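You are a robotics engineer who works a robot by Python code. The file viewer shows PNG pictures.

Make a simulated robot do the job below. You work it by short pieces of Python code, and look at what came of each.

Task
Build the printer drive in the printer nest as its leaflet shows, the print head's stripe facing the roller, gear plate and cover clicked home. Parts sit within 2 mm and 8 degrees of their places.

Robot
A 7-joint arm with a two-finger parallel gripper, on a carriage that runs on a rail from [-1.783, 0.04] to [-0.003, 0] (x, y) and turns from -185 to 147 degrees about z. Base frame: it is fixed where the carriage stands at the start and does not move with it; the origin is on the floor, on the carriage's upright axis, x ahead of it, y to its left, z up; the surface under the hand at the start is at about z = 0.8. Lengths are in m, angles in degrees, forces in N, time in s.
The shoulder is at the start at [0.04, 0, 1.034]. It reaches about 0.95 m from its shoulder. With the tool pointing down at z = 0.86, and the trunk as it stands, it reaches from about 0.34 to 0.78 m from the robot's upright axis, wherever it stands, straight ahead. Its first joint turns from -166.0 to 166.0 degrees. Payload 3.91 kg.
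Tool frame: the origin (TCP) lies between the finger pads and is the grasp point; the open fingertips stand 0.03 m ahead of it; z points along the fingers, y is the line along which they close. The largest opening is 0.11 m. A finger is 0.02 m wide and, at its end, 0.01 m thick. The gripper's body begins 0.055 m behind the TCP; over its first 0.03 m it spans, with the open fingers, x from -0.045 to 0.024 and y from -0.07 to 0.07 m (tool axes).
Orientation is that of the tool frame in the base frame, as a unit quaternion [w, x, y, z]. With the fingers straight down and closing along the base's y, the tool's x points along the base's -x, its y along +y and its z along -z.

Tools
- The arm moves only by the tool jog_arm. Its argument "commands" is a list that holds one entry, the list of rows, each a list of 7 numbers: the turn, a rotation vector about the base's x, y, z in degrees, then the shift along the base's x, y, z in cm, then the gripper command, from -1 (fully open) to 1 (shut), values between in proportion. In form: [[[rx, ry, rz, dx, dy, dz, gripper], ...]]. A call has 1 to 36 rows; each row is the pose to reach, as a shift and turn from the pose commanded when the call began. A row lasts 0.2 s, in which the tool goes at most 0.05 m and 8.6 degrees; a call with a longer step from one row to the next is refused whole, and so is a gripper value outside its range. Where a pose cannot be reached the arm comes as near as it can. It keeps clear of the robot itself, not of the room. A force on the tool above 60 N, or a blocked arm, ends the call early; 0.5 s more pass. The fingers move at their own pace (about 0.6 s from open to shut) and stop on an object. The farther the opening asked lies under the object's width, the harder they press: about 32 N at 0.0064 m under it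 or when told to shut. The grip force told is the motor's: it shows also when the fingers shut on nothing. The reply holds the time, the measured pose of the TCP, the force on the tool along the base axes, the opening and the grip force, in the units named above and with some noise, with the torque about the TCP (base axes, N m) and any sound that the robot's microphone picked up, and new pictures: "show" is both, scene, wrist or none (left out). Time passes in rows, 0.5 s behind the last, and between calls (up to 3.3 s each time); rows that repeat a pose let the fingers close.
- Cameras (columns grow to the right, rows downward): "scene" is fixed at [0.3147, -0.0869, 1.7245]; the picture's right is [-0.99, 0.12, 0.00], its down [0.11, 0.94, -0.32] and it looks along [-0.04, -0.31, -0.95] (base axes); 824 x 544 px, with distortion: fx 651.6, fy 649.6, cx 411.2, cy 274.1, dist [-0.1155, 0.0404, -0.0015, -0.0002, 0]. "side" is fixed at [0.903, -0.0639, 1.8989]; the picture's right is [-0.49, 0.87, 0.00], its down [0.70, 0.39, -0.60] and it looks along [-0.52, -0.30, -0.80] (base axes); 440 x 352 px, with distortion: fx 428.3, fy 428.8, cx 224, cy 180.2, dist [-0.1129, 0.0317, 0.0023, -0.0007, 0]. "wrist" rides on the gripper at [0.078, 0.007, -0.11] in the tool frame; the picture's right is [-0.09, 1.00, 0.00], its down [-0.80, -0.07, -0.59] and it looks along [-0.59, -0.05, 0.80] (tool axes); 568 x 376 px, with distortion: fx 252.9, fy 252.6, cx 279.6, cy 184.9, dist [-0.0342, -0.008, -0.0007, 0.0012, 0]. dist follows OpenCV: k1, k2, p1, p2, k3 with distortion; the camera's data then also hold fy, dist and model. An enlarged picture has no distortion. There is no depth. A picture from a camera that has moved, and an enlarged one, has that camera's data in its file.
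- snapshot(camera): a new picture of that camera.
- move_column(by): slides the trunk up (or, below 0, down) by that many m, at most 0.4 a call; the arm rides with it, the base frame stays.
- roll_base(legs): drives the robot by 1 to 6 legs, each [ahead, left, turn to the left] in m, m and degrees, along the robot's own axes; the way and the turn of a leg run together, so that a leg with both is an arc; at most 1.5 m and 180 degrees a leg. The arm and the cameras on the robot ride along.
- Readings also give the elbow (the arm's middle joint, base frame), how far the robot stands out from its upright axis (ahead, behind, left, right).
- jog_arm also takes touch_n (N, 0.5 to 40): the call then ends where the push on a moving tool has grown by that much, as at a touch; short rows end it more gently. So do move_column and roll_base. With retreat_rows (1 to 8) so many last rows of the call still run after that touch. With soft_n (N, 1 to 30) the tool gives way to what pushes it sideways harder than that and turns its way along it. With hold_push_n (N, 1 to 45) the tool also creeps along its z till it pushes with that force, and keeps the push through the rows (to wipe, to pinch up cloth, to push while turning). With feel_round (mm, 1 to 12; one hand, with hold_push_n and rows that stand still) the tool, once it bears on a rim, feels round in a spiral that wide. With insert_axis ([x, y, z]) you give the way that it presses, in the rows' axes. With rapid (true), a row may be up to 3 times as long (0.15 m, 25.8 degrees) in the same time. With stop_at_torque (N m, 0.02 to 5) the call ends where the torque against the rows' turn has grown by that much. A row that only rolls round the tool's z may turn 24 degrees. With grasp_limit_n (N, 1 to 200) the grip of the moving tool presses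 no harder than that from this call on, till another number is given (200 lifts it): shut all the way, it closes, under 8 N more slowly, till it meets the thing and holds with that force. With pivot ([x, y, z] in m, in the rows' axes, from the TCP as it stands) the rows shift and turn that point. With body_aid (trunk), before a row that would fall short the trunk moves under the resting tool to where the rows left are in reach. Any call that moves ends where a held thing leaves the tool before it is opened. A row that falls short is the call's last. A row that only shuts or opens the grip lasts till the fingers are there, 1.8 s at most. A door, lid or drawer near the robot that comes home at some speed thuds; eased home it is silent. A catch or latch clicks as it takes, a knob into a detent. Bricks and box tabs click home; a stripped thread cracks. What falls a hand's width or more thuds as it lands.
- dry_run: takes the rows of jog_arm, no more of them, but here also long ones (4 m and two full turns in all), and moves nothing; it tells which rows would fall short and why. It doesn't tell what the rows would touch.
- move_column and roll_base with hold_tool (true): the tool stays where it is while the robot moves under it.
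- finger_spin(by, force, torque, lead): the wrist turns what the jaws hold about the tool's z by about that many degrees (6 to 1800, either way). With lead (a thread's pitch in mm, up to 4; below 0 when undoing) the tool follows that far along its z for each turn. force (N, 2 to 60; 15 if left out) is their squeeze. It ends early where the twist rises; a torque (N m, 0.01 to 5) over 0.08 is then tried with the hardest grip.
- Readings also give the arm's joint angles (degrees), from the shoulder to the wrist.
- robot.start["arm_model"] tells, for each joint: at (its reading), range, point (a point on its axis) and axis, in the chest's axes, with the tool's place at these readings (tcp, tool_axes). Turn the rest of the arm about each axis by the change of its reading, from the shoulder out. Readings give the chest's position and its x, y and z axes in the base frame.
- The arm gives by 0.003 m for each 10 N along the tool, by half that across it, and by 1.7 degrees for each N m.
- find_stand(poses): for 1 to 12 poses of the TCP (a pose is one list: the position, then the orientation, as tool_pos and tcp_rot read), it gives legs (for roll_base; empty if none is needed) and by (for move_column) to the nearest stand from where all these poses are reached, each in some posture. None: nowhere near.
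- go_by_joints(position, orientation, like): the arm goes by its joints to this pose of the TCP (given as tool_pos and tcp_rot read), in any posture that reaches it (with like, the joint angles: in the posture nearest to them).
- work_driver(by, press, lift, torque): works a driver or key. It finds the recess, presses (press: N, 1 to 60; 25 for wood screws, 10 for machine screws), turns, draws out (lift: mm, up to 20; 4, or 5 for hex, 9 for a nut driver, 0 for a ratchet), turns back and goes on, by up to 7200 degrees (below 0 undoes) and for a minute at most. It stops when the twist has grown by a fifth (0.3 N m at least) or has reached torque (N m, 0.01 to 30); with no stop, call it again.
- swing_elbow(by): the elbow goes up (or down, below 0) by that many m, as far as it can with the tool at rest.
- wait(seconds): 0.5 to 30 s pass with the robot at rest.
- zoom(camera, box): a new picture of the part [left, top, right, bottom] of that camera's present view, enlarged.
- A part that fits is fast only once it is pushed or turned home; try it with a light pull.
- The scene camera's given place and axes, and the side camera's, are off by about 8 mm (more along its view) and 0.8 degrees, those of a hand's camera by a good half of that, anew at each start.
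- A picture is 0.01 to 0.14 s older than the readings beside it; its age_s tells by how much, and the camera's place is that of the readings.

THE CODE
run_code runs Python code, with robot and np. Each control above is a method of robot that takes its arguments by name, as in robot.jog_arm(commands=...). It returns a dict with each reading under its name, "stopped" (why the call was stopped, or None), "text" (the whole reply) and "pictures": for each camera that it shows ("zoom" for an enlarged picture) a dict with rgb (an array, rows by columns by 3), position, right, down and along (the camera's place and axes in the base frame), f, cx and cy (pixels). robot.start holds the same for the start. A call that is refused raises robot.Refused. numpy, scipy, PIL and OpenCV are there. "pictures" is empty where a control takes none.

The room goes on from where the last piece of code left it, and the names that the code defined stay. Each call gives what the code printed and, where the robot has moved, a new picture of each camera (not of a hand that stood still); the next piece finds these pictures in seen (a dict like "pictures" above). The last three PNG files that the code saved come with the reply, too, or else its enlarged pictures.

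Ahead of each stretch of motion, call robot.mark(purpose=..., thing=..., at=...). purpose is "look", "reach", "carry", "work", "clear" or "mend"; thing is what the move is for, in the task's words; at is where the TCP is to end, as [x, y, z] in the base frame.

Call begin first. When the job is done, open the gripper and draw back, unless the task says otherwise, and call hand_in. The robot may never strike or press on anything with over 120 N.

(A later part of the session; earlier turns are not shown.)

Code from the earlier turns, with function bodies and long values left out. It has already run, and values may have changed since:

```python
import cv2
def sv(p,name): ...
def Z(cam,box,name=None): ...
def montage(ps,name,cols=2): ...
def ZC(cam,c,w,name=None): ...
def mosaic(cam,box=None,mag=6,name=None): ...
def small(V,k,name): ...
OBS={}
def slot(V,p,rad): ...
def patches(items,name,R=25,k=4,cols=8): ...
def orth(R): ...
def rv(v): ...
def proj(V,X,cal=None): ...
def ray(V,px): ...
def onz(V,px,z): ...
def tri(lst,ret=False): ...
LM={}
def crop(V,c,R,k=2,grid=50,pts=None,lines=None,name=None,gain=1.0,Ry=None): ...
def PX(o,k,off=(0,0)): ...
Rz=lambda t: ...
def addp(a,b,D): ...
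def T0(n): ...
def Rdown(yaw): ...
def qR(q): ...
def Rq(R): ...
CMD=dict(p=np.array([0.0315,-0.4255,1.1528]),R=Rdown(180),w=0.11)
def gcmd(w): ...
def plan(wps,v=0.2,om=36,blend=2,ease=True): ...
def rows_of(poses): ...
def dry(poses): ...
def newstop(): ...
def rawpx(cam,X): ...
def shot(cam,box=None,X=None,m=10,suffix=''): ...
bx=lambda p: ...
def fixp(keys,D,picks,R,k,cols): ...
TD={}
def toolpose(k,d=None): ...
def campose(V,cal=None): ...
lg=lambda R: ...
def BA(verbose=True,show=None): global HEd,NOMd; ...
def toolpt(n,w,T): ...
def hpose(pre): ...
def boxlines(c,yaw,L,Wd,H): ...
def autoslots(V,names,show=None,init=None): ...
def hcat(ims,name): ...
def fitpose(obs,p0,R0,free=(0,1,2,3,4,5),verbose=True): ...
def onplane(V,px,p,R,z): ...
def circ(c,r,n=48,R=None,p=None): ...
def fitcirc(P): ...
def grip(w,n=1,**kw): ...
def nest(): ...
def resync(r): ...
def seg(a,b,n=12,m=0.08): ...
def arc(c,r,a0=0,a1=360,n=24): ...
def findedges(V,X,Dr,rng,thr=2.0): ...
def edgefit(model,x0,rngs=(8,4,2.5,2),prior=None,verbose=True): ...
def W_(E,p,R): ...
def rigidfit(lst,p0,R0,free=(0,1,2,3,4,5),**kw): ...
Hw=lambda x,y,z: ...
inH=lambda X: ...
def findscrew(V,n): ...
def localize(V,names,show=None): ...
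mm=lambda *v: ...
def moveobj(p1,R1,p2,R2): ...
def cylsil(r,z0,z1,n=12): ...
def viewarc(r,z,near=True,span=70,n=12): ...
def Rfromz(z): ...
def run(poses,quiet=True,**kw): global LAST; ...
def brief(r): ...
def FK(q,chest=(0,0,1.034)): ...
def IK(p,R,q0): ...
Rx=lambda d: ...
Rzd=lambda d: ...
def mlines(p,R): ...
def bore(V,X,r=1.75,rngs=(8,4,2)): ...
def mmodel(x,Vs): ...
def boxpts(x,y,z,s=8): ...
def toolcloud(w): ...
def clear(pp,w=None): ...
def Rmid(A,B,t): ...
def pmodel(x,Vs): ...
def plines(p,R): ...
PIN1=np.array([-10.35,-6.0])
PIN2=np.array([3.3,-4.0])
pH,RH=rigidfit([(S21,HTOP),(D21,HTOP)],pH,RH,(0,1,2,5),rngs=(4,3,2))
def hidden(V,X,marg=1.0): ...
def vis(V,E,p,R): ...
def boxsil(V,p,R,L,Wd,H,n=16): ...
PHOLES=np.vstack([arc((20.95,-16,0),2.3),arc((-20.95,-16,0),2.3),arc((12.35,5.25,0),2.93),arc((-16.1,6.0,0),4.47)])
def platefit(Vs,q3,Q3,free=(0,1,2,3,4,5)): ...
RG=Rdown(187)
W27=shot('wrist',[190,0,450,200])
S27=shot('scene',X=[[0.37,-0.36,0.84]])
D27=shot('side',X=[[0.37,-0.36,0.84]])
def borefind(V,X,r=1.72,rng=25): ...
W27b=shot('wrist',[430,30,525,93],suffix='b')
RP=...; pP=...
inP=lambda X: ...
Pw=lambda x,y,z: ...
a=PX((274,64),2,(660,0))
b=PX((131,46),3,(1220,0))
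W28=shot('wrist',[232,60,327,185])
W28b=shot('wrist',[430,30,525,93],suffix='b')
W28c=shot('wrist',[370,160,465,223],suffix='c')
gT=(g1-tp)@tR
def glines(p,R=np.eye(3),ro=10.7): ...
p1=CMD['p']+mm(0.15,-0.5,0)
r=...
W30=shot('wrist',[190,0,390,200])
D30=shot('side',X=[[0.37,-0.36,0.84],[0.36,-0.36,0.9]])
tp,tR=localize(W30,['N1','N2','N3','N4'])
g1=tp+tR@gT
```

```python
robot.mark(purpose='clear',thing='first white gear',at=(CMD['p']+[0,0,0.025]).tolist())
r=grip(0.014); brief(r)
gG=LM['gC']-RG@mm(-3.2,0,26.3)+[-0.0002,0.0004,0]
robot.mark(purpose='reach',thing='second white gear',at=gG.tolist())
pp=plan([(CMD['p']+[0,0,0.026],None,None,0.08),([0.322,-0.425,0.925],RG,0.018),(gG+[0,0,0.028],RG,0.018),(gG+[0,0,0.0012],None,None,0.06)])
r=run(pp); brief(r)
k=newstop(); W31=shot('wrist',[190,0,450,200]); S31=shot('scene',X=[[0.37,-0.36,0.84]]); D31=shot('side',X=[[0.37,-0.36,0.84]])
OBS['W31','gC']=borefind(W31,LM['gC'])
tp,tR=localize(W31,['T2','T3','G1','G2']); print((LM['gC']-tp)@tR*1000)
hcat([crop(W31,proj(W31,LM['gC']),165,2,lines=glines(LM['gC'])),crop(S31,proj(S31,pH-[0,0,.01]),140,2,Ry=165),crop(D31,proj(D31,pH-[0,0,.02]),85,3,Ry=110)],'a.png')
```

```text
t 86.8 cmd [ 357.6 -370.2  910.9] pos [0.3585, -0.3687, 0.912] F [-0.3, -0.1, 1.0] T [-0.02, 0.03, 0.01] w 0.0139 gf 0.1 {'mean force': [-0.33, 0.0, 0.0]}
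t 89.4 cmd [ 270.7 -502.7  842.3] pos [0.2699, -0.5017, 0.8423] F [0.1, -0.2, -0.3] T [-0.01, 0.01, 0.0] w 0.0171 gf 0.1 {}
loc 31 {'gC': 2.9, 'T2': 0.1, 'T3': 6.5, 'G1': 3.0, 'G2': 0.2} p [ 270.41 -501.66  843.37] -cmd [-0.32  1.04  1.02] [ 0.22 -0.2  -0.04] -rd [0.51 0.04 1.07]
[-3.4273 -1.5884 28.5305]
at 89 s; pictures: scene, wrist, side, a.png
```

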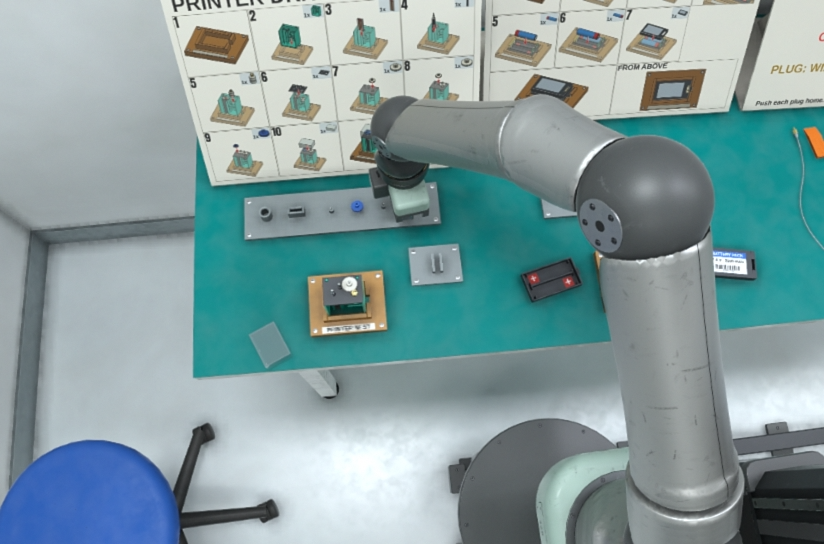

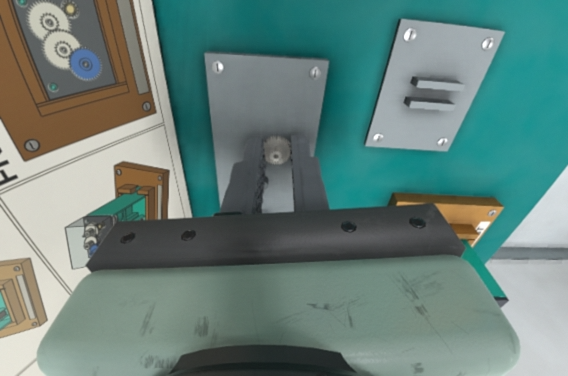

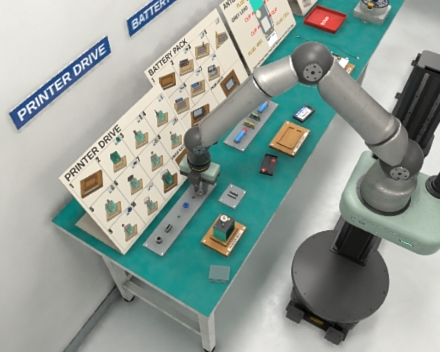

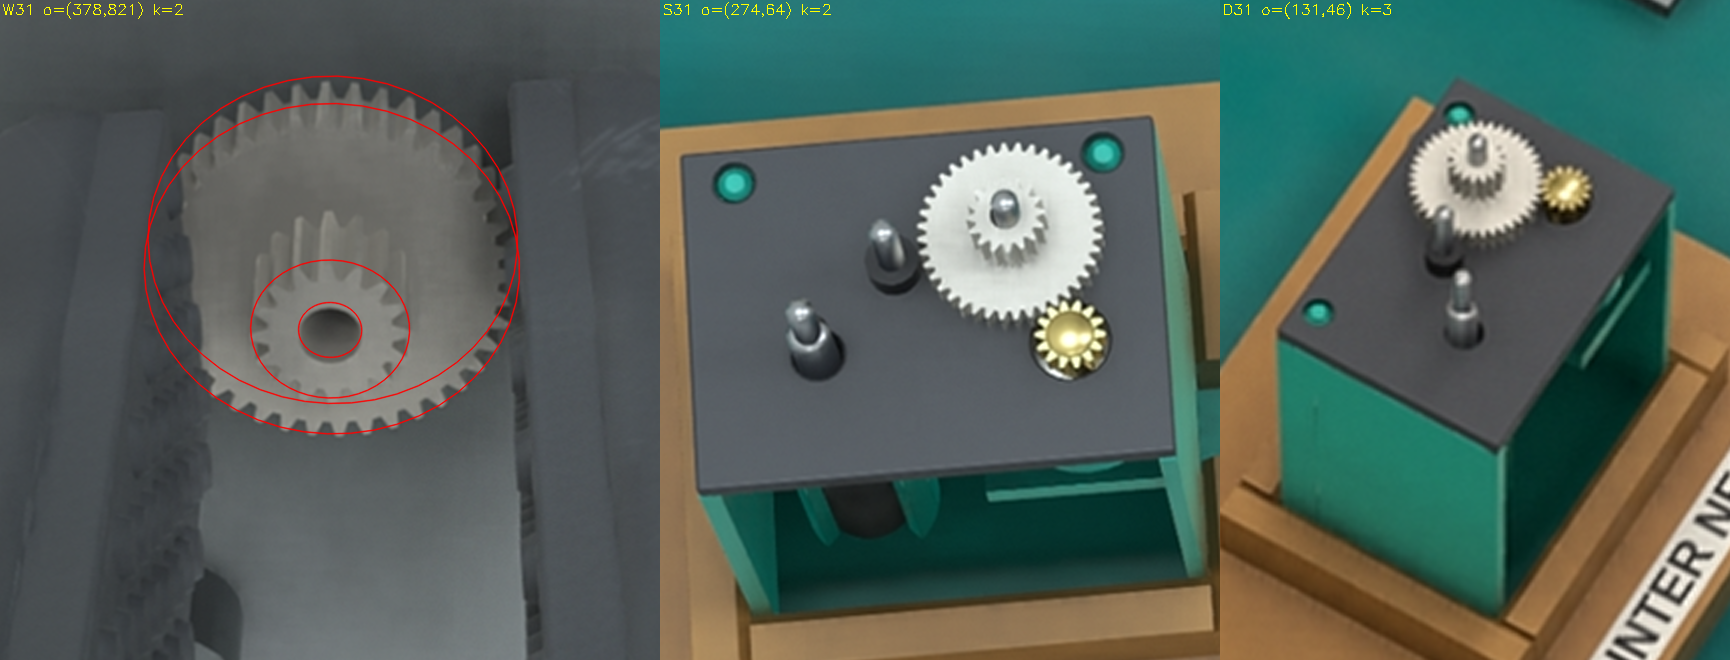

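```python
def slot2(V,n,p):
    X=onz(V,p,LM[n][2]); rect=lambda a,b:proj(V,np.array(boxlines(X,-1.38,a,b,0)[0]))-p
    ri=rect(.00415,.0008); ro=rect(.0050,.0016); r2=int(np.abs(ro).max()+2); rng=9; R=r2+rng; U=3
    x0=int(p[0])-R; y0=int(p[1])-R; P=np.log(V['rgb'][y0:y0+2*R+1,x0:x0+2*R+1].astype(np.float32).mean(2)+10)
    P=cv2.warpAffine(P,np.array([[U,0,0],[0,U,0]],float),(2*R*U+1,2*R*U+1),flags=cv2.INTER_CUBIC)
    T=np.zeros((2*r2*U+1,)*2,np.uint8); cv2.fillPoly(T,[np.int32((ri+r2)*U*16)],255,cv2.LINE_8,4); O=np.zeros_like(T); cv2.fillPoly(O,[np.int32((ro+r2)*U*16)],255,cv2.LINE_8,4)
    T=T/255.; O=O/255.-T; m=cv2.matchTemplate(P,(O/O.sum()-T/T.sum()).astype(np.float32),cv2.TM_CCORR); j=np.unravel_index(m.argmax(),m.shape)
    return np.array([x0+j[1]/U+r2,y0+j[0]/U+r2])
def autoslots(V,names,show=None,init=None):
    it=[]
    for n in names:
        p=proj(V,LM[n]) if init is None or init.get(n) is None else np.array(init[n],float)
        OBS[V['name'],n]=slot2(V,n,p); it.append((V,OBS[V['name'],n],V['name']+n))
    if show: patches(it,show,R=30,k=3)
tp,tR=localize(W31,['T2','T3','G1','G2'],'c.png'); d=(LM['gC']-tp)@tR; print(d*1000)
def plate_sd(S,D):
    global pP,RP
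    pP,RP=rigidfit([(V,np.vstack([PHOLES[:24],boxsil(V,pP,RP,53.9,39.9,2)])) for V in(S,D)],pP,RP,(0,1,2,5),rngs=(6,4,2))
plate_sd(S31,D31)
for n,c,z0,z1 in(('pin2',PIN2,7,13),('roller',(12.6,5.0),11,16.5)):
    q,_=rigidfit([(V,cylsil(1.5,z0,z1,8)) for V in(S31,D31)],Pw(*c,0),np.eye(3),(0,1),rngs=(4,3,2),verbose=False); print(n,inP(q))
```

```text
loc 31 {'gC': 3.2, 'T2': 0.2, 'T3': 3.3, 'G1': 0.8, 'G2': 0.4} p [ 270.6  -502.72  842.53] -cmd [-0.13 -0.03  0.18] [ 1.63 -0.16  0.21] -rd [ 0.7  -1.02  0.23]
[-3.3096 -1.1961 27.6823]
edgefit n 158 med 0.31 in<1px 0.97
  pose [ 369.0883 -363.4754  876.0808] rpy [ 0.    0.   -1.55]
  pose [ 372.1798 -367.2406  876.0808] rpy [0. 0. 0.]
pin2 [ 3.1924 -3.68    0.    ]
  pose [ 381.9517 -359.398   876.0808] rpy [0. 0. 0.]
roller [12.7481  4.4246  0.    ]
at 89 s; pictures: c.png
```

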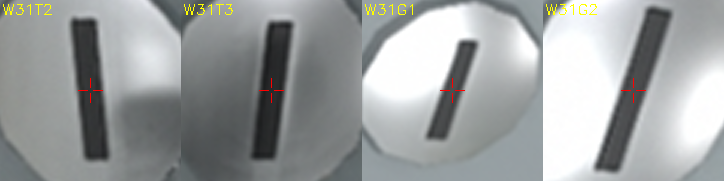

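```python
p1=CMD['p']+RG@mm(-0.4,-1.4,1.9)
r=run([(p1,CMD['R'],0.013),(p1,CMD['R'],0.012),(p1,CMD['R'],0)],grasp_limit_n=14); brief(r)
k=newstop(); W32=shot('wrist',[200,45,335,185]); tp,tR=localize(W32,['T2','T3'])
g1=onz(W32,borefind(W32,LM['gC']),LM['gC'][2]); gT=(g1-tp)@tR; print('gear in tool',gT*1000,(g1-LM['gC'])*1000)
if 0.004<r['width']<0.0095 and np.abs(gT[:2]-[-0.003,0]).max()<0.002:
    tgt=Pw(3.25,-3.95,15+9.8+2.5)-CMD['R']@gT+[0.0003,0.0,0]
    robot.mark(purpose='carry',thing='second white gear',at=(tgt-[0,0,0.0135]).tolist())
    r=run(plan([(p1+[0,0,0.012],None,None,0.06),([p1[0]+0.02,p1[1]+0.035,tgt[2]+0.014],None,None,0.18),(tgt+[0,0,0.014],None,None,0.15),(tgt,None,None,0.04)])); brief(r)
    k=newstop(); W33=shot('wrist',[190,0,390,200]); D33=shot('side',X=[[0.37,-0.36,0.84],[0.36,-0.36,0.9]])
    tp,tR=localize(W33,['N1','N2','N3','N4']); g1=tp+tR@gT; print(inP(g1))
    L=glines(g1)+[circ(Pw(3.25,-3.95,z),.0015) for z in(4,13.5)]+boxlines(pP,RP,.054,.04,.002)[:1]
    hcat([crop(W33,proj(W33,g1-[0.005,0,.01]),150,2,lines=L,gain=1.3),crop(D33,proj(D33,g1-[0,0,.012]),43,7,lines=L,gain=1.3),crop(D33,proj(D33,g1-[0,0,.012]),35,7,Ry=43,gain=1.5)],'a.png')
```

```text
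t 90.9 cmd [ 271.3 -504.   840.4] pos [0.2709, -0.5041, 0.841] F [0.0, 0.2, 0.2] T [0.0, 0.01, -0.04] w 0.0058 gf 13.2 {'mean force': [-0.22, -0.12, -0.03]}
loc 32 {'T2': 0.1, 'T3': 0.1} p [ 271.53 -503.48  840.27] -cmd [ 0.23  0.56 -0.18] [-0.   -0.13  0.13] -rd [ 0.63  0.62 -0.73]
gear in tool [-2.3493  0.132  25.4278] [-0.2043 -0.3488  0.    ]
t 93.7 cmd [ 370.2 -367.9  928.8] pos [0.3692, -0.3687, 0.9291] F [0.4, -0.1, -0.5] T [-0.03, 0.01, 0.0] w 0.0058 gf 13.8 {}
loc 33 {'N1': 0.1, 'N2': 0.1, 'N3': 0.2, 'N4': 0.2} p [ 370.08 -368.35  929.47] -cmd [-0.13 -0.42  0.66] [ 0.06 -0.21  0.08] -rd [0.88 0.35 0.37]
[ 3.5169 -4.3296 27.9717]
at 94 s; pictures: scene, wrist, side, a.png
```

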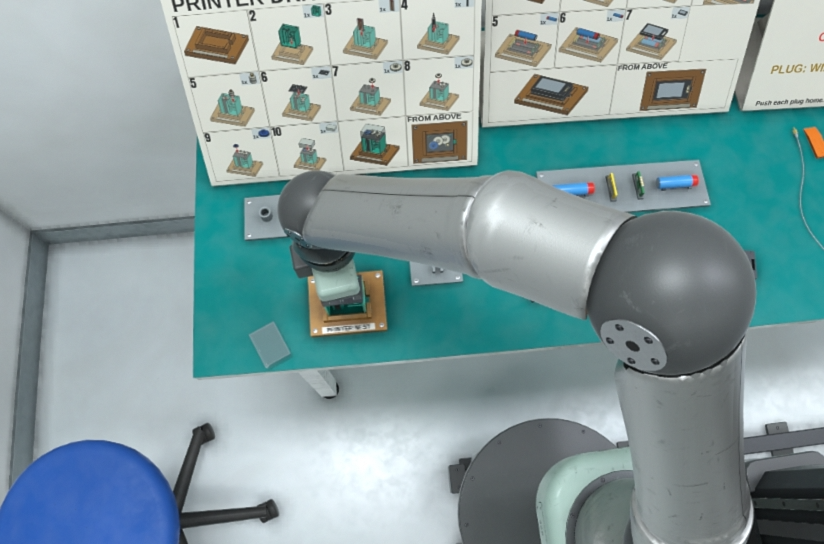

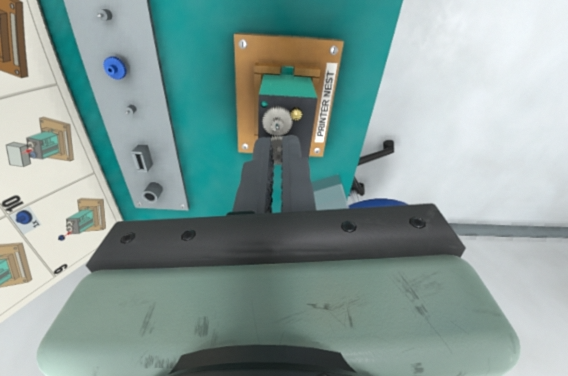

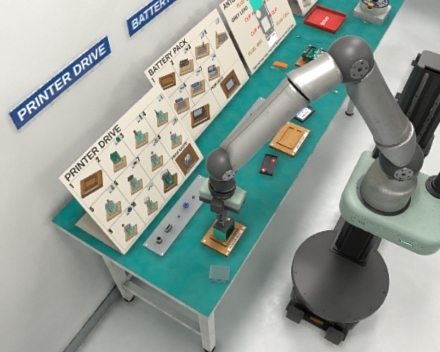

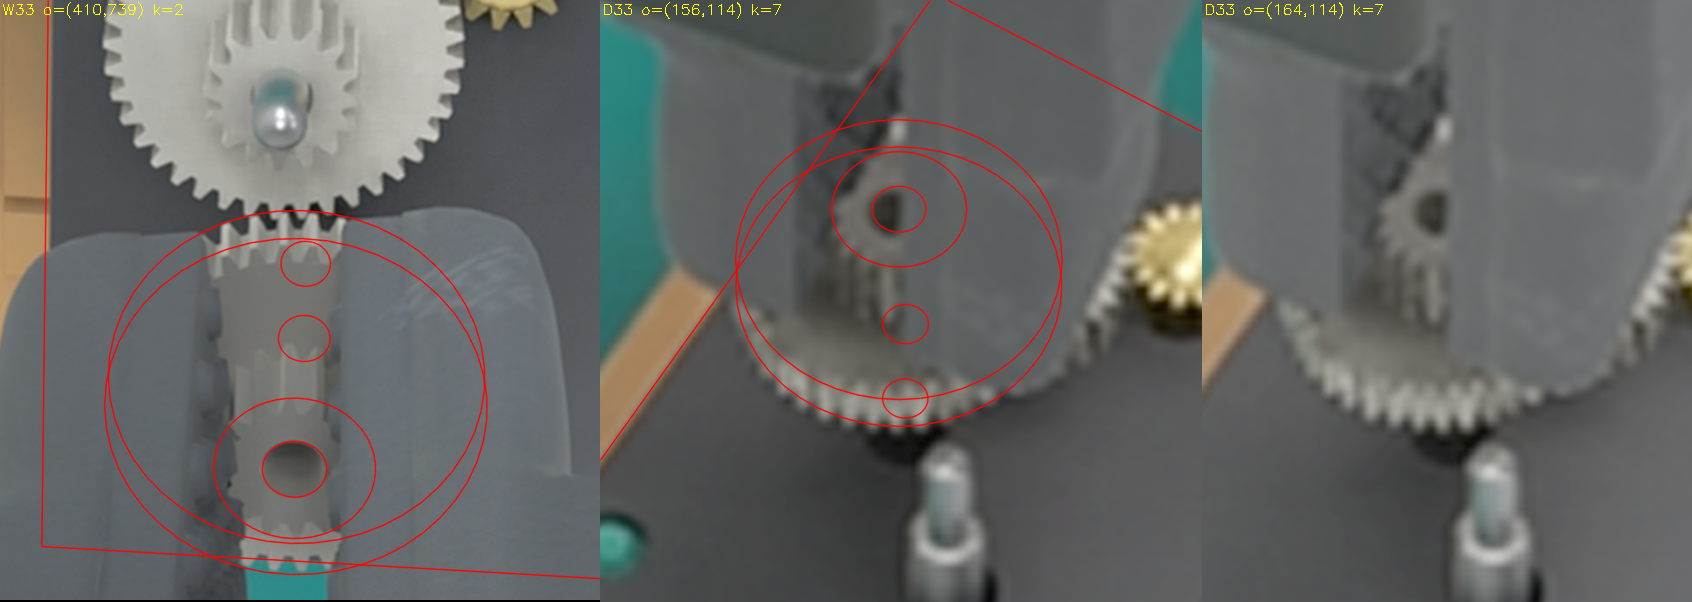

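```python
p1=CMD['p']+mm(-0.45,0.3,0)
r=run(plan([(p1-[0,0,0.002],None,None,0.01),(p1-[0,0,0.008],None,None,0.01),(p1+mm(-0.2,-0.2,-12.6),None,None,0.012)],blend=1),touch_n=4); brief(r)
k=newstop(); W34=shot('wrist',[190,0,390,200]); D34=shot('side',X=[[0.37,-0.36,0.84],[0.36,-0.36,0.9]])
tp,tR=localize(W34,['N1','N2','N3','N4']); g1=tp+tR@gT; print(inP(g1))
hcat([crop(W34,proj(W34,g1-[0.005,0,.005]),183,1.5,gain=1.3),crop(D34,proj(D34,g1-[0,0,.005]),55,5,gain=1.3)],'a.png')
```

```text
t 95.5 cmd [ 369.6 -367.8  916.2] pos [0.3698, -0.3675, 0.9161] F [-0.7, 0.6, 1.5] T [0.0, 0.06, -0.01] w 0.0058 gf 13.8 {}
loc 34 {'N1': 0.1, 'N2': 0.3, 'N3': 0.7, 'N4': 0.4} p [ 369.56 -367.53  917.38] -cmd [-0.01  0.3   1.17] [ 0.02 -0.15  0.13] -rd [-0.24 -0.03  1.28]
[ 2.9475 -3.5413 15.8728]
at 95 s; pictures: scene, wrist, side, a.png
```

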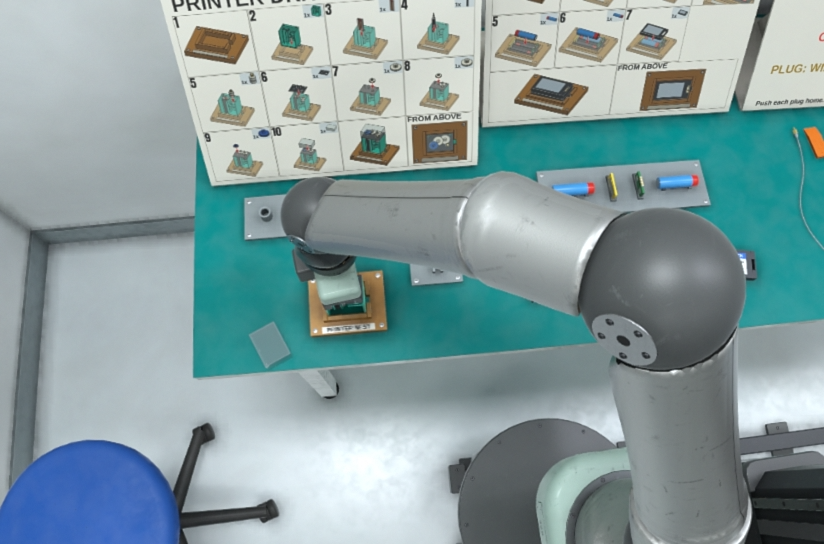

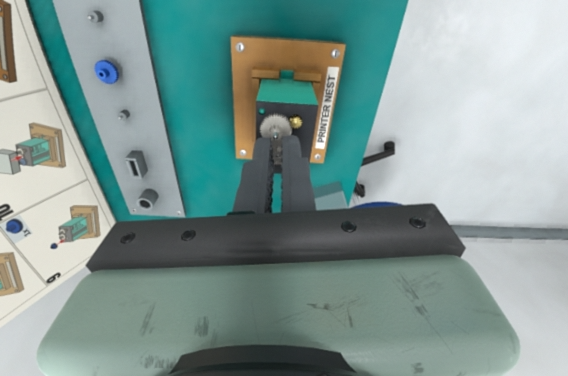

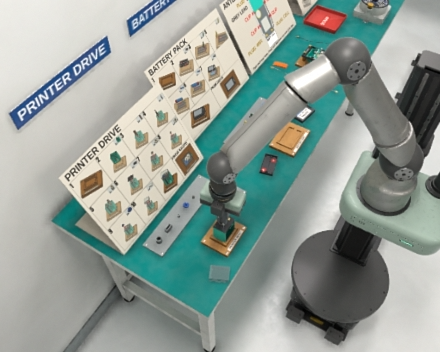

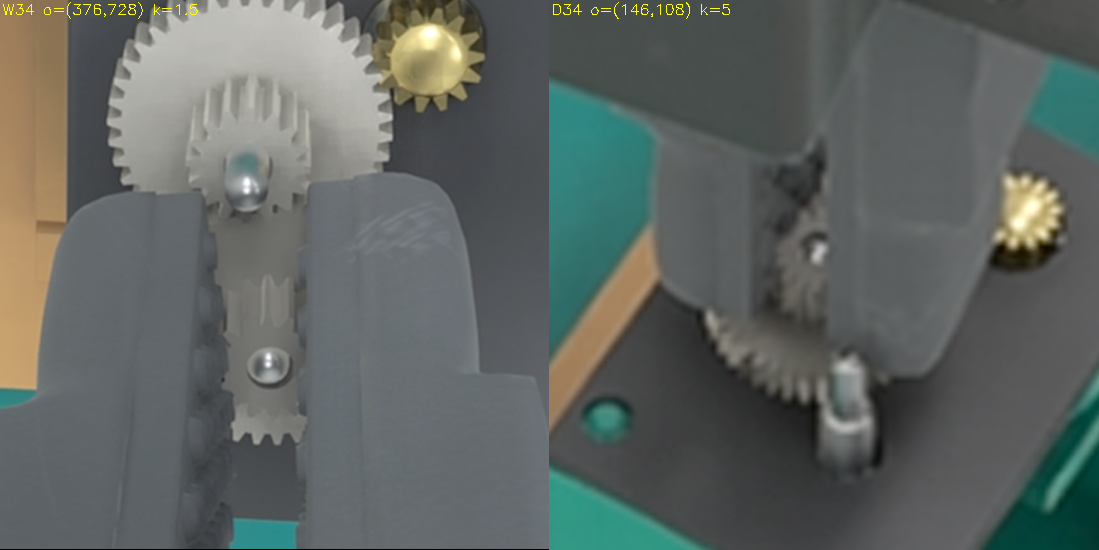

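```python
robot.mark(purpose='clear',thing='second white gear',at=(CMD['p']+[0,0,0.022]).tolist())
r=grip(0.014); brief(r)
gG=LM['gB']-RG@mm(4.7,0,26.0)+[0,0.0002,0]
robot.mark(purpose='reach',thing='blue gear',at=gG.tolist())
pp=plan([(CMD['p']+[0,0,0.024],None,None,0.07),([0.352,-0.43,0.927],RG,0.018),(gG+[0,0,0.028],RG,0.018),(gG+[0,0,0.0008],None,None,0.06)])
r=run(pp); brief(r)
k=newstop(); W35=shot('wrist',[190,0,450,200]); S35=shot('scene',X=[[0.37,-0.36,0.84]]); D35=shot('side',X=[[0.37,-0.36,0.84]])
OBS['W35','gB']=borefind(W35,LM['gB'])
tp,tR=localize(W35,['N2','G1']); print((LM['gB']-tp)@tR*1000)
hcat([crop(W35,proj(W35,LM['gB']),165,2,lines=glines(LM['gB'],ro=9.5),gain=1.3),crop(S35,proj(S35,pH-[0,0,.0]),112,2.5,Ry=132),crop(D35,proj(D35,pH-[0,0,.0]),65,4,Ry=82)],'a.png')
```

```text
t 96.1 cmd [ 369.6 -367.8  916.2] pos [0.3698, -0.3675, 0.9159] F [-0.3, 0.3, -0.3] T [0.0, 0.0, -0.04] w 0.0137 gf 0.0 {'mean force': [-0.2, 0.27, 1.09]}
t 98.6 cmd [ 345.2 -511.7  849.7] pos [0.3447, -0.51, 0.8501] F [-0.1, 0.6, -0.6] T [0.0, 0.0, 0.0] w 0.0167 gf 0.1 {}
loc 35 {'gB': 0.1, 'G1': 0.1} p [ 344.48 -510.63  850.7 ] -cmd [-0.68  1.12  1.  ] [ 0.07 -0.02 -0.33] -rd [-0.22 -0.63  0.6 ]
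[ 4.1916 -1.4481 27.7983]
at 99 s; pictures: scene, wrist, side, a.png
```

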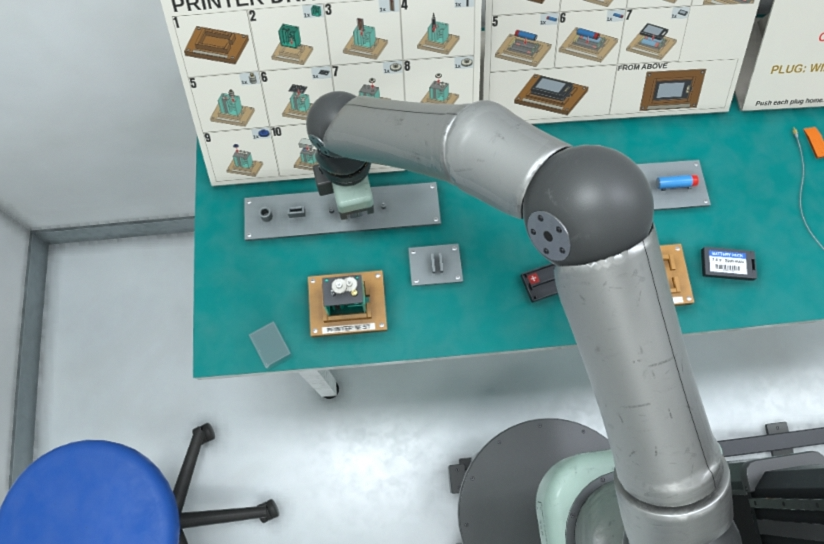

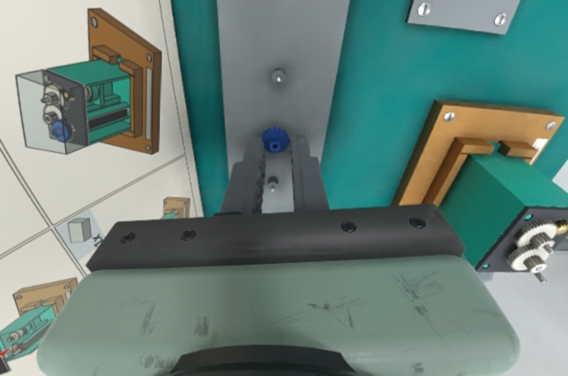

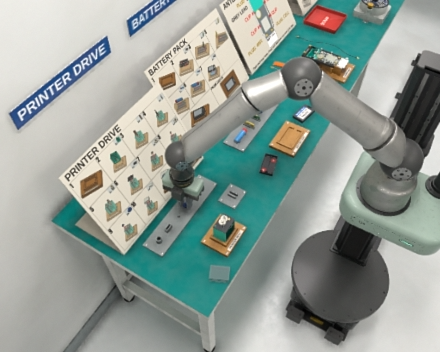

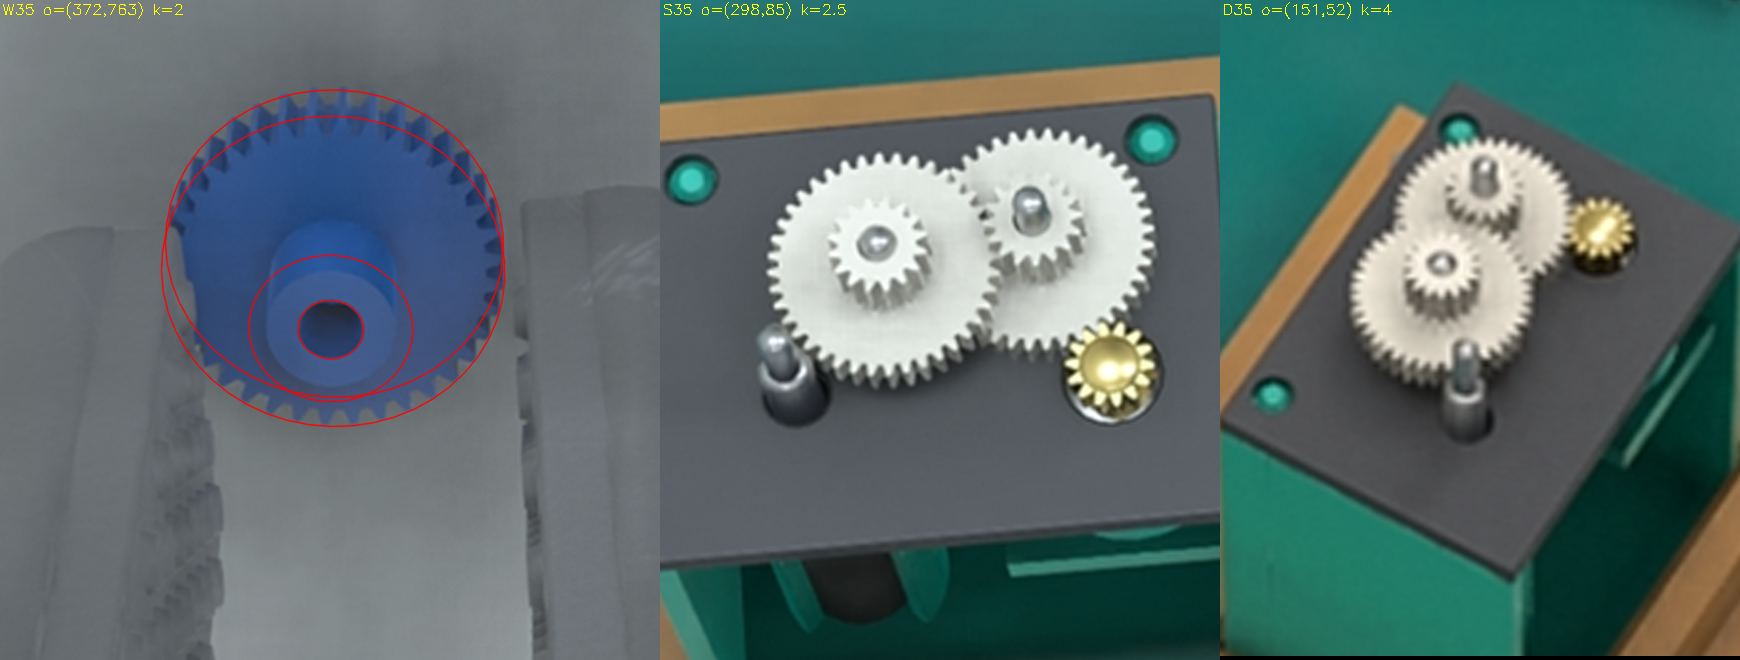

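```python
plate_sd(S35,D35)
a=PX((298,85),2.5,(660,0)); b=PX((151,52),4,(1220,0))
for n,p,q in(('hub1',(1032,219),(1484,189)),('hub2',(878,245),(1441.5,265)),('wheel2',(883.5,262),(1441,296)),('rtip',(772,339),(1466.5,351)),('rsh',(784,367),(1466,390))): print(n,inP(tri([(S35,a(*p)),(D35,b(*q))])))
rt=tri([(S35,a(772,339)),(D35,b(1466.5,351))])
p1=CMD['p']+RG@mm(-0.5,-1.4,1.7)
r=run([(p1,CMD['R'],0.013),(p1,CMD['R'],0.012),(p1,CMD['R'],0)],grasp_limit_n=14); brief(r)
k=newstop(); W36=shot('wrist',[232,110,470,175]); W36b=shot('wrist',[400,0,530,63],suffix='b'); autoslots(W36b,['G1','G4'],None,{n:findscrew(W36b,n) for n in('G1','G4')}); tp,tR=localize(W36,['N2'])
g1=onz(W36,borefind(W36,LM['gB']),LM['gB'][2]); gT=(g1-tp)@tR; print('gear in tool',gT*1000,(g1-LM['gB'])*1000)
if 0.004<r['width']<0.0095 and np.abs(gT[:2]-[0.0047,0]).max()<0.002:
    tgt=rt+[0,0,0.001+0.0098+0.0025]-CMD['R']@gT+[0.0003,0.0,0]
    robot.mark(purpose='carry',thing='blue gear',at=(tgt-[0,0,0.013]).tolist())
    r=run(plan([(p1+[0,0,0.012],None,None,0.05),([p1[0]+0.01,p1[1]+0.035,tgt[2]+0.014],None,None,0.18),(tgt+[0,0,0.014],None,None,0.15),(tgt,None,None,0.04)])); brief(r)
    k=newstop(); W37=shot('wrist',[190,0,390,200]); D37=shot('side',X=[[0.37,-0.36,0.84],[0.36,-0.36,0.9]])
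    tp,tR=localize(W37,['N1','N2','N3','N4']); g1=tp+tR@gT; print(inP(g1),inP(rt))
    L=glines(g1,ro=9.5)+[circ(rt-[0,0,z],.0015) for z in(0,.009)]+boxlines(pP,RP,.054,.04,.002)[:1]
    hcat([crop(W37,proj(W37,g1-[0.005,0,.01]),150,2,lines=L,gain=1.5),crop(D37,proj(D37,g1-[0,0,.012]),43,7,lines=L,gain=1.5),crop(D37,proj(D37,g1-[0,0,.012]),35,7,Ry=43,gain=1.5)],'a.png')
```

```text
edgefit n 162 med 0.3 in<1px 0.94
  pose [ 369.186  -363.2261  876.1145] rpy [ 0.   0.  -1.3]
hub1 [-10.3492  -6.2395   9.7633]
hub2 [ 3.2054 -3.7952 13.942 ]
wheel2 [ 3.3502 -3.9814  7.3544]
rtip [12.8418  5.1267 16.5428]
rsh [12.7627  5.0823  7.6232]
t 100.1 cmd [ 345.8 -513.1  848. ] pos [0.3464, -0.5107, 0.8498] F [-0.3, 0.5, -0.1] T [-0.02, 0.02, 0.0] w 0.0058 gf 13.4 {'mean force': [-0.12, 0.26, 0.13]}
loc 36 {'G1': 0.0, 'G4': 0.0} p [ 345.88 -511.29  849.74] -cmd [0.05 1.78 1.74] [ 0.   -0.05  0.05] -rd [-0.52 -0.59 -0.06]
gear in tool [ 4.6804 -0.0493 26.8378] [0.7699 0.6026 0.    ]
t 102.8 cmd [ 387.1 -357.8  932.8] pos [0.387, -0.3568, 0.935] F [0.1, -0.1, -1.1] T [0.01, 0.0, -0.02] w 0.0058 gf 13.5 {}
loc 37 {'N1': 0.4, 'N2': 0.3, 'N3': 0.2, 'N4': 0.3} p [ 387.03 -356.46  934.29] -cmd [-0.05  1.31  1.49] [ 0.07 -0.11  0.07] -rd [ 0.03  0.34 -0.71]
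[13.1167  6.4696 31.3263] [12.8418  5.1267 16.5428]
at 103 s; pictures: scene, wrist, side, a.png
```

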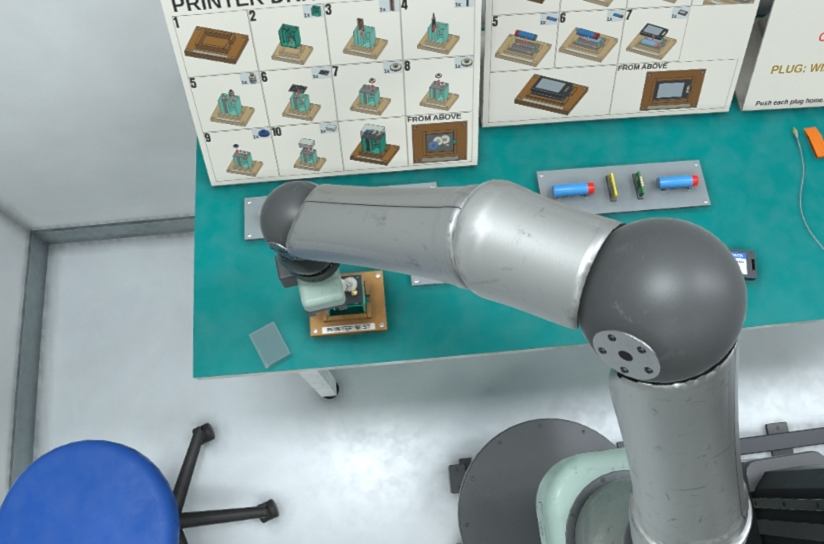

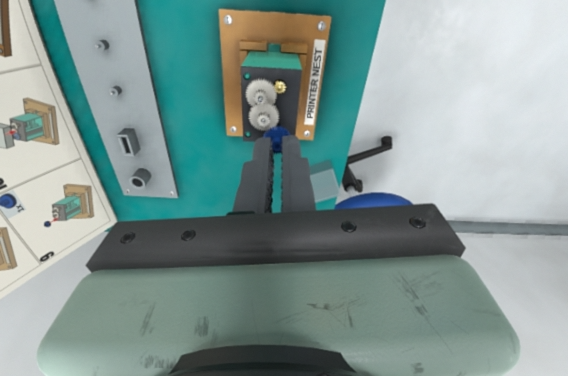

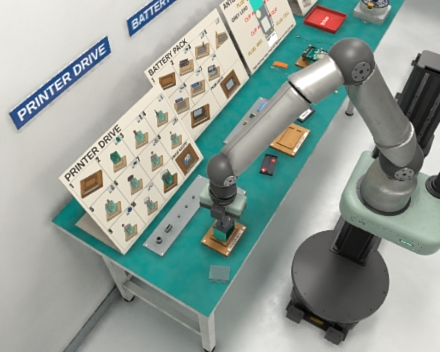

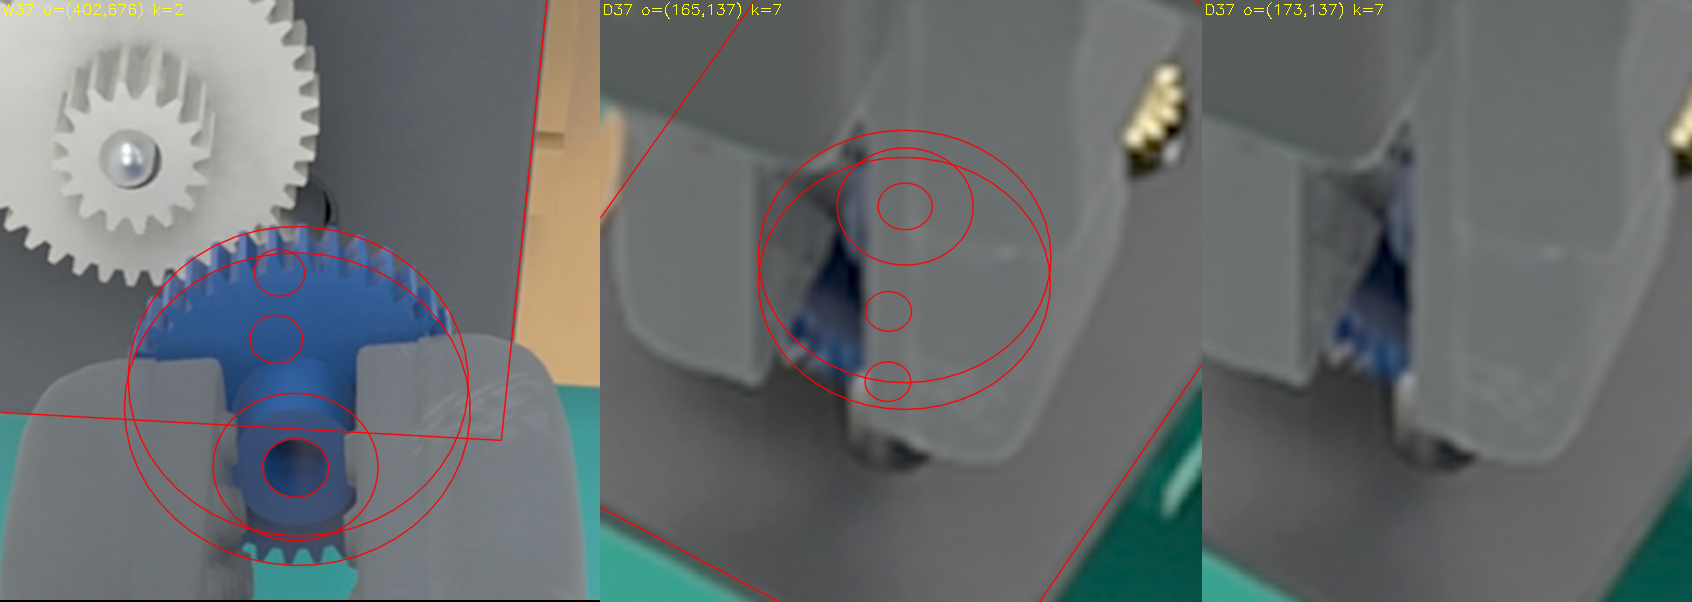

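```python
px=proj(W37,g1); ims=[]
for dz in(0.8,1.6,2.4):
    g2=onz(W37,px,g1[2]+dz/1000); print(dz,inP(g2))
    L=[circ(g2+mm(0,0,z),r/1000) for z,r in((0,3.5),(-6.3,9.5),(-9.8,9.5))]
    ims.append(crop(D37,proj(D37,g1-[0,0.004,.008]),24,11,Ry=28,lines=L,gain=1.8))
hcat(ims,'a.png')
```

```text
0.8 [12.69    6.4596 32.1263]
1.6 [12.2634  6.4495 32.9263]
2.4 [11.8367  6.4394 33.7263]
at 103 s; pictures: a.png
```

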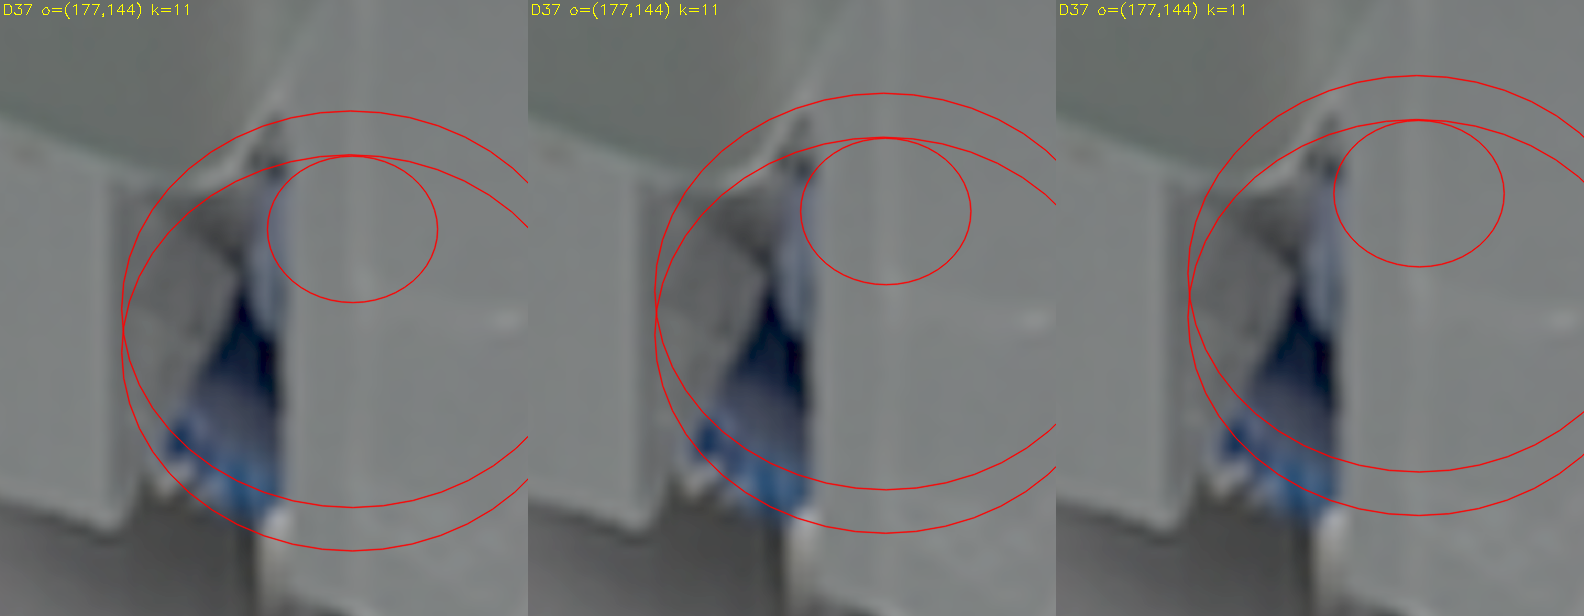

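```python
g2=onz(W37,px,g1[2]+0.0011); gT=(g2-tp)@tR
p1=CMD['p']+mm(0.25,-1.3,0)
r=run(plan([(p1-[0,0,0.003],None,None,0.01),(p1-[0,0,0.009],None,None,0.009),(p1+mm(-0.2,0,-15.2),None,None,0.011)],blend=1),touch_n=4); brief(r)
k=newstop(); W38=shot('wrist',[190,0,390,200]); D38=shot('side',X=[[0.37,-0.36,0.84],[0.36,-0.36,0.9]])
tp,tR=localize(W38,['N1','N2','N3','N4']); g1=tp+tR@gT; print(inP(g1))
cC=np.mean([T0('c%d'%i) for i in(1,2,3,4)],0); S38=shot('scene',X=[cC]); D38c=shot('side',X=[cC],suffix='c')
u=T0('c4')-T0('c1')+T0('c3')-T0('c2'); yC=np.arctan2(u[1],u[0]); print(cC,np.degrees(yC),np.linalg.norm(u)/2,np.linalg.norm(T0('c1')-T0('c2')))
CTOP=np.vstack([seg((-27,-20,0),(27,-20,0)),seg((-27,-20,0),(-27,20,0)),seg((27,-20,0),(27,20,0)),seg((27,20,0),(-27,20,0))])
pC,RC=rigidfit([(S38,CTOP),(D38c,CTOP)],cC,Rz(yC),(0,1,2,5),rngs=(4,3,2)); L=boxlines(pC,RC,.054,.04,.0215)
hcat([crop(W38,proj(W38,g1-[0.005,0,.005]),183,1.5,gain=1.3),crop(S38,proj(S38,pC),183,1.5,lines=L),crop(D38c,proj(D38c,pC),91,3,lines=L)],'a.png')
```

```text
t 104.8 cmd [ 387.1 -359.1  917.6] pos [0.387, -0.3575, 0.92] F [1.2, 0.6, 3.6] T [0.0, -0.02, -0.02] w 0.0058 gf 14.1 {}
loc 38 {'N1': 0.2, 'N2': 0.2, 'N3': 0.3, 'N4': 0.4} p [ 386.83 -359.14  920.15] -cmd [-0.3  -0.07  2.56] [ 0.05 -0.14  0.11] -rd [-0.17 -1.64  0.15]
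[12.4071  3.7641 18.2867]
[ 0.483  -0.312   0.8206] 113.34119221820124 0.0540038975888585 0.03987137079758657
edgefit n 95 med 0.25 in<1px 0.97
  pose [ 483.1424 -312.19    820.4403] rpy [  0.     0.   113.43]
at 105 s; pictures: scene, wrist, side, a.png
```

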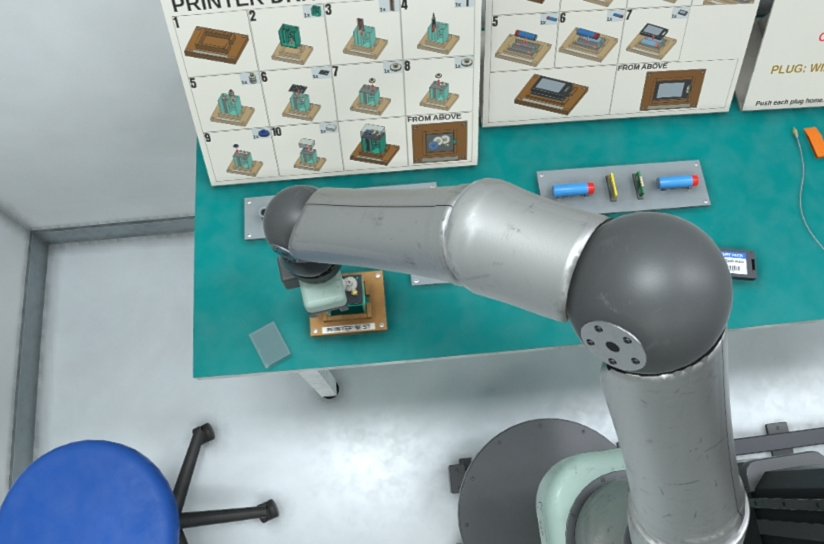

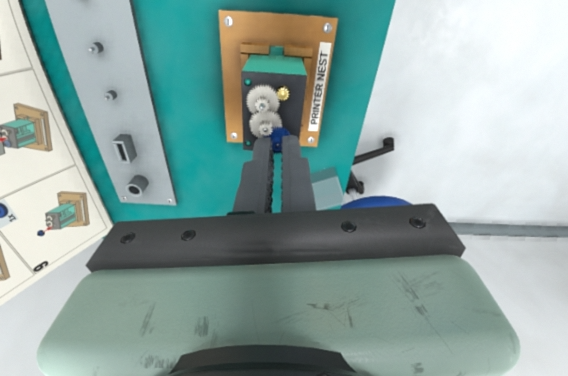

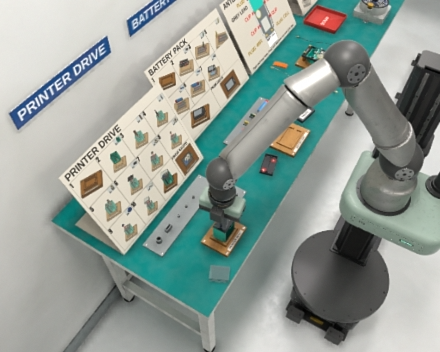

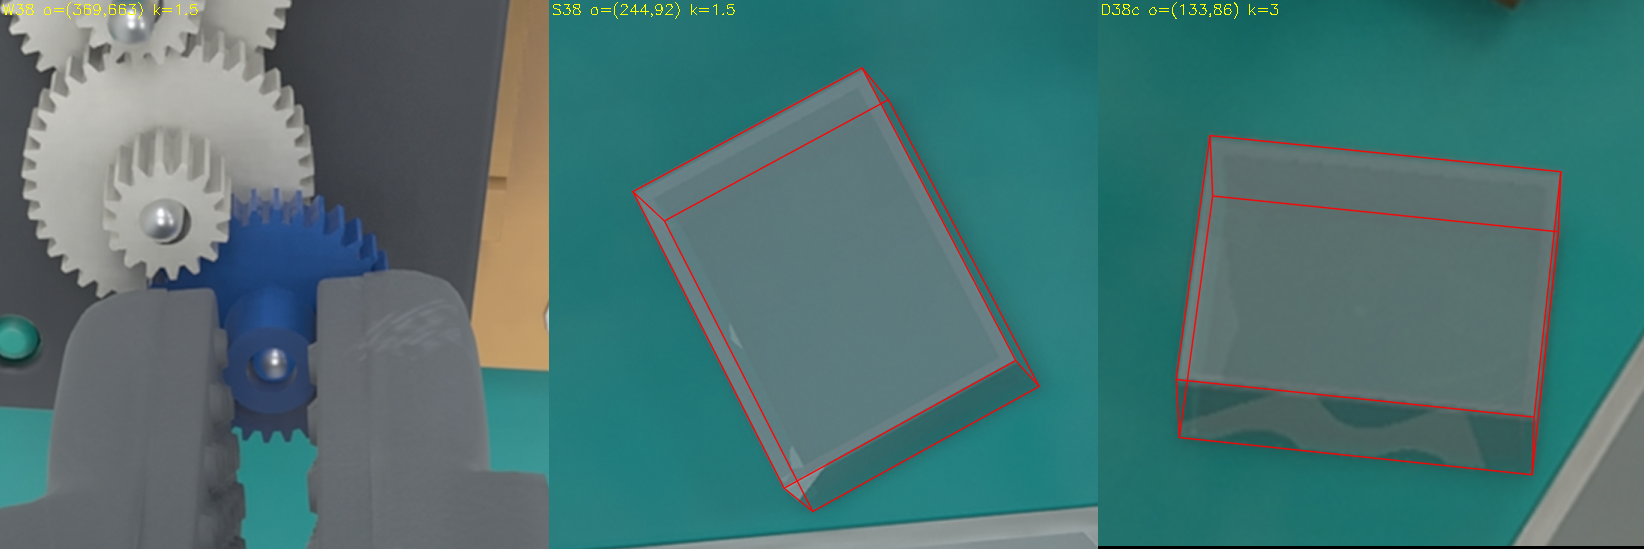

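```python
robot.mark(purpose='clear',thing='blue gear',at=(CMD['p']+[0,0,0.022]).tolist())
r=grip(0.014); brief(r)
RGc=Rdown(203.43); gC_=pC+[0.0002,-0.0004,0.0305-0.013]
robot.mark(purpose='reach',thing='cover',at=gC_.tolist())
pp=plan([(CMD['p']+[0,0,0.024],None,None,0.07),([0.455,-0.325,0.935],Rmid(RG,RGc,.75),0.07),(gC_+[0,0,0.04],RGc,0.074),(gC_,None,None,0.07)])
r=run(pp); brief(r)
k=newstop(); W39=shot('wrist',[150,30,390,200]); S39=shot('scene',X=[[0.37,-0.36,0.84]]); D39=shot('side',X=[[0.37,-0.36,0.84]])
tp,tR=toolpose(k); print((pC-tp)@tR*1000)
hcat([crop(W39,proj(W39,pC),440,0.75,lines=L),crop(S39,proj(S39,pH-[0,0,.0]),112,2.5,Ry=132),crop(D39,proj(D39,pH-[0,0,.0]),65,4,Ry=82)],'a.png')
```

```text
t 105.4 cmd [ 387.1 -359.1  917.6] pos [0.3855, -0.3591, 0.9185] F [0.2, 0.5, -0.2] T [0.04, 0.0, -0.02] w 0.014 gf 0.0 {'mean force': [0.38, 0.27, 1.36]}
t 107.9 cmd [ 483.3 -312.6  837.9] pos [0.483, -0.3133, 0.8384] F [0.1, 1.0, 0.2] T [-0.01, -0.01, -0.01] w 0.0718 gf 0.0 {}
[-0.535   0.9702 17.9604]
at 108 s; pictures: scene, wrist, side, a.png
```

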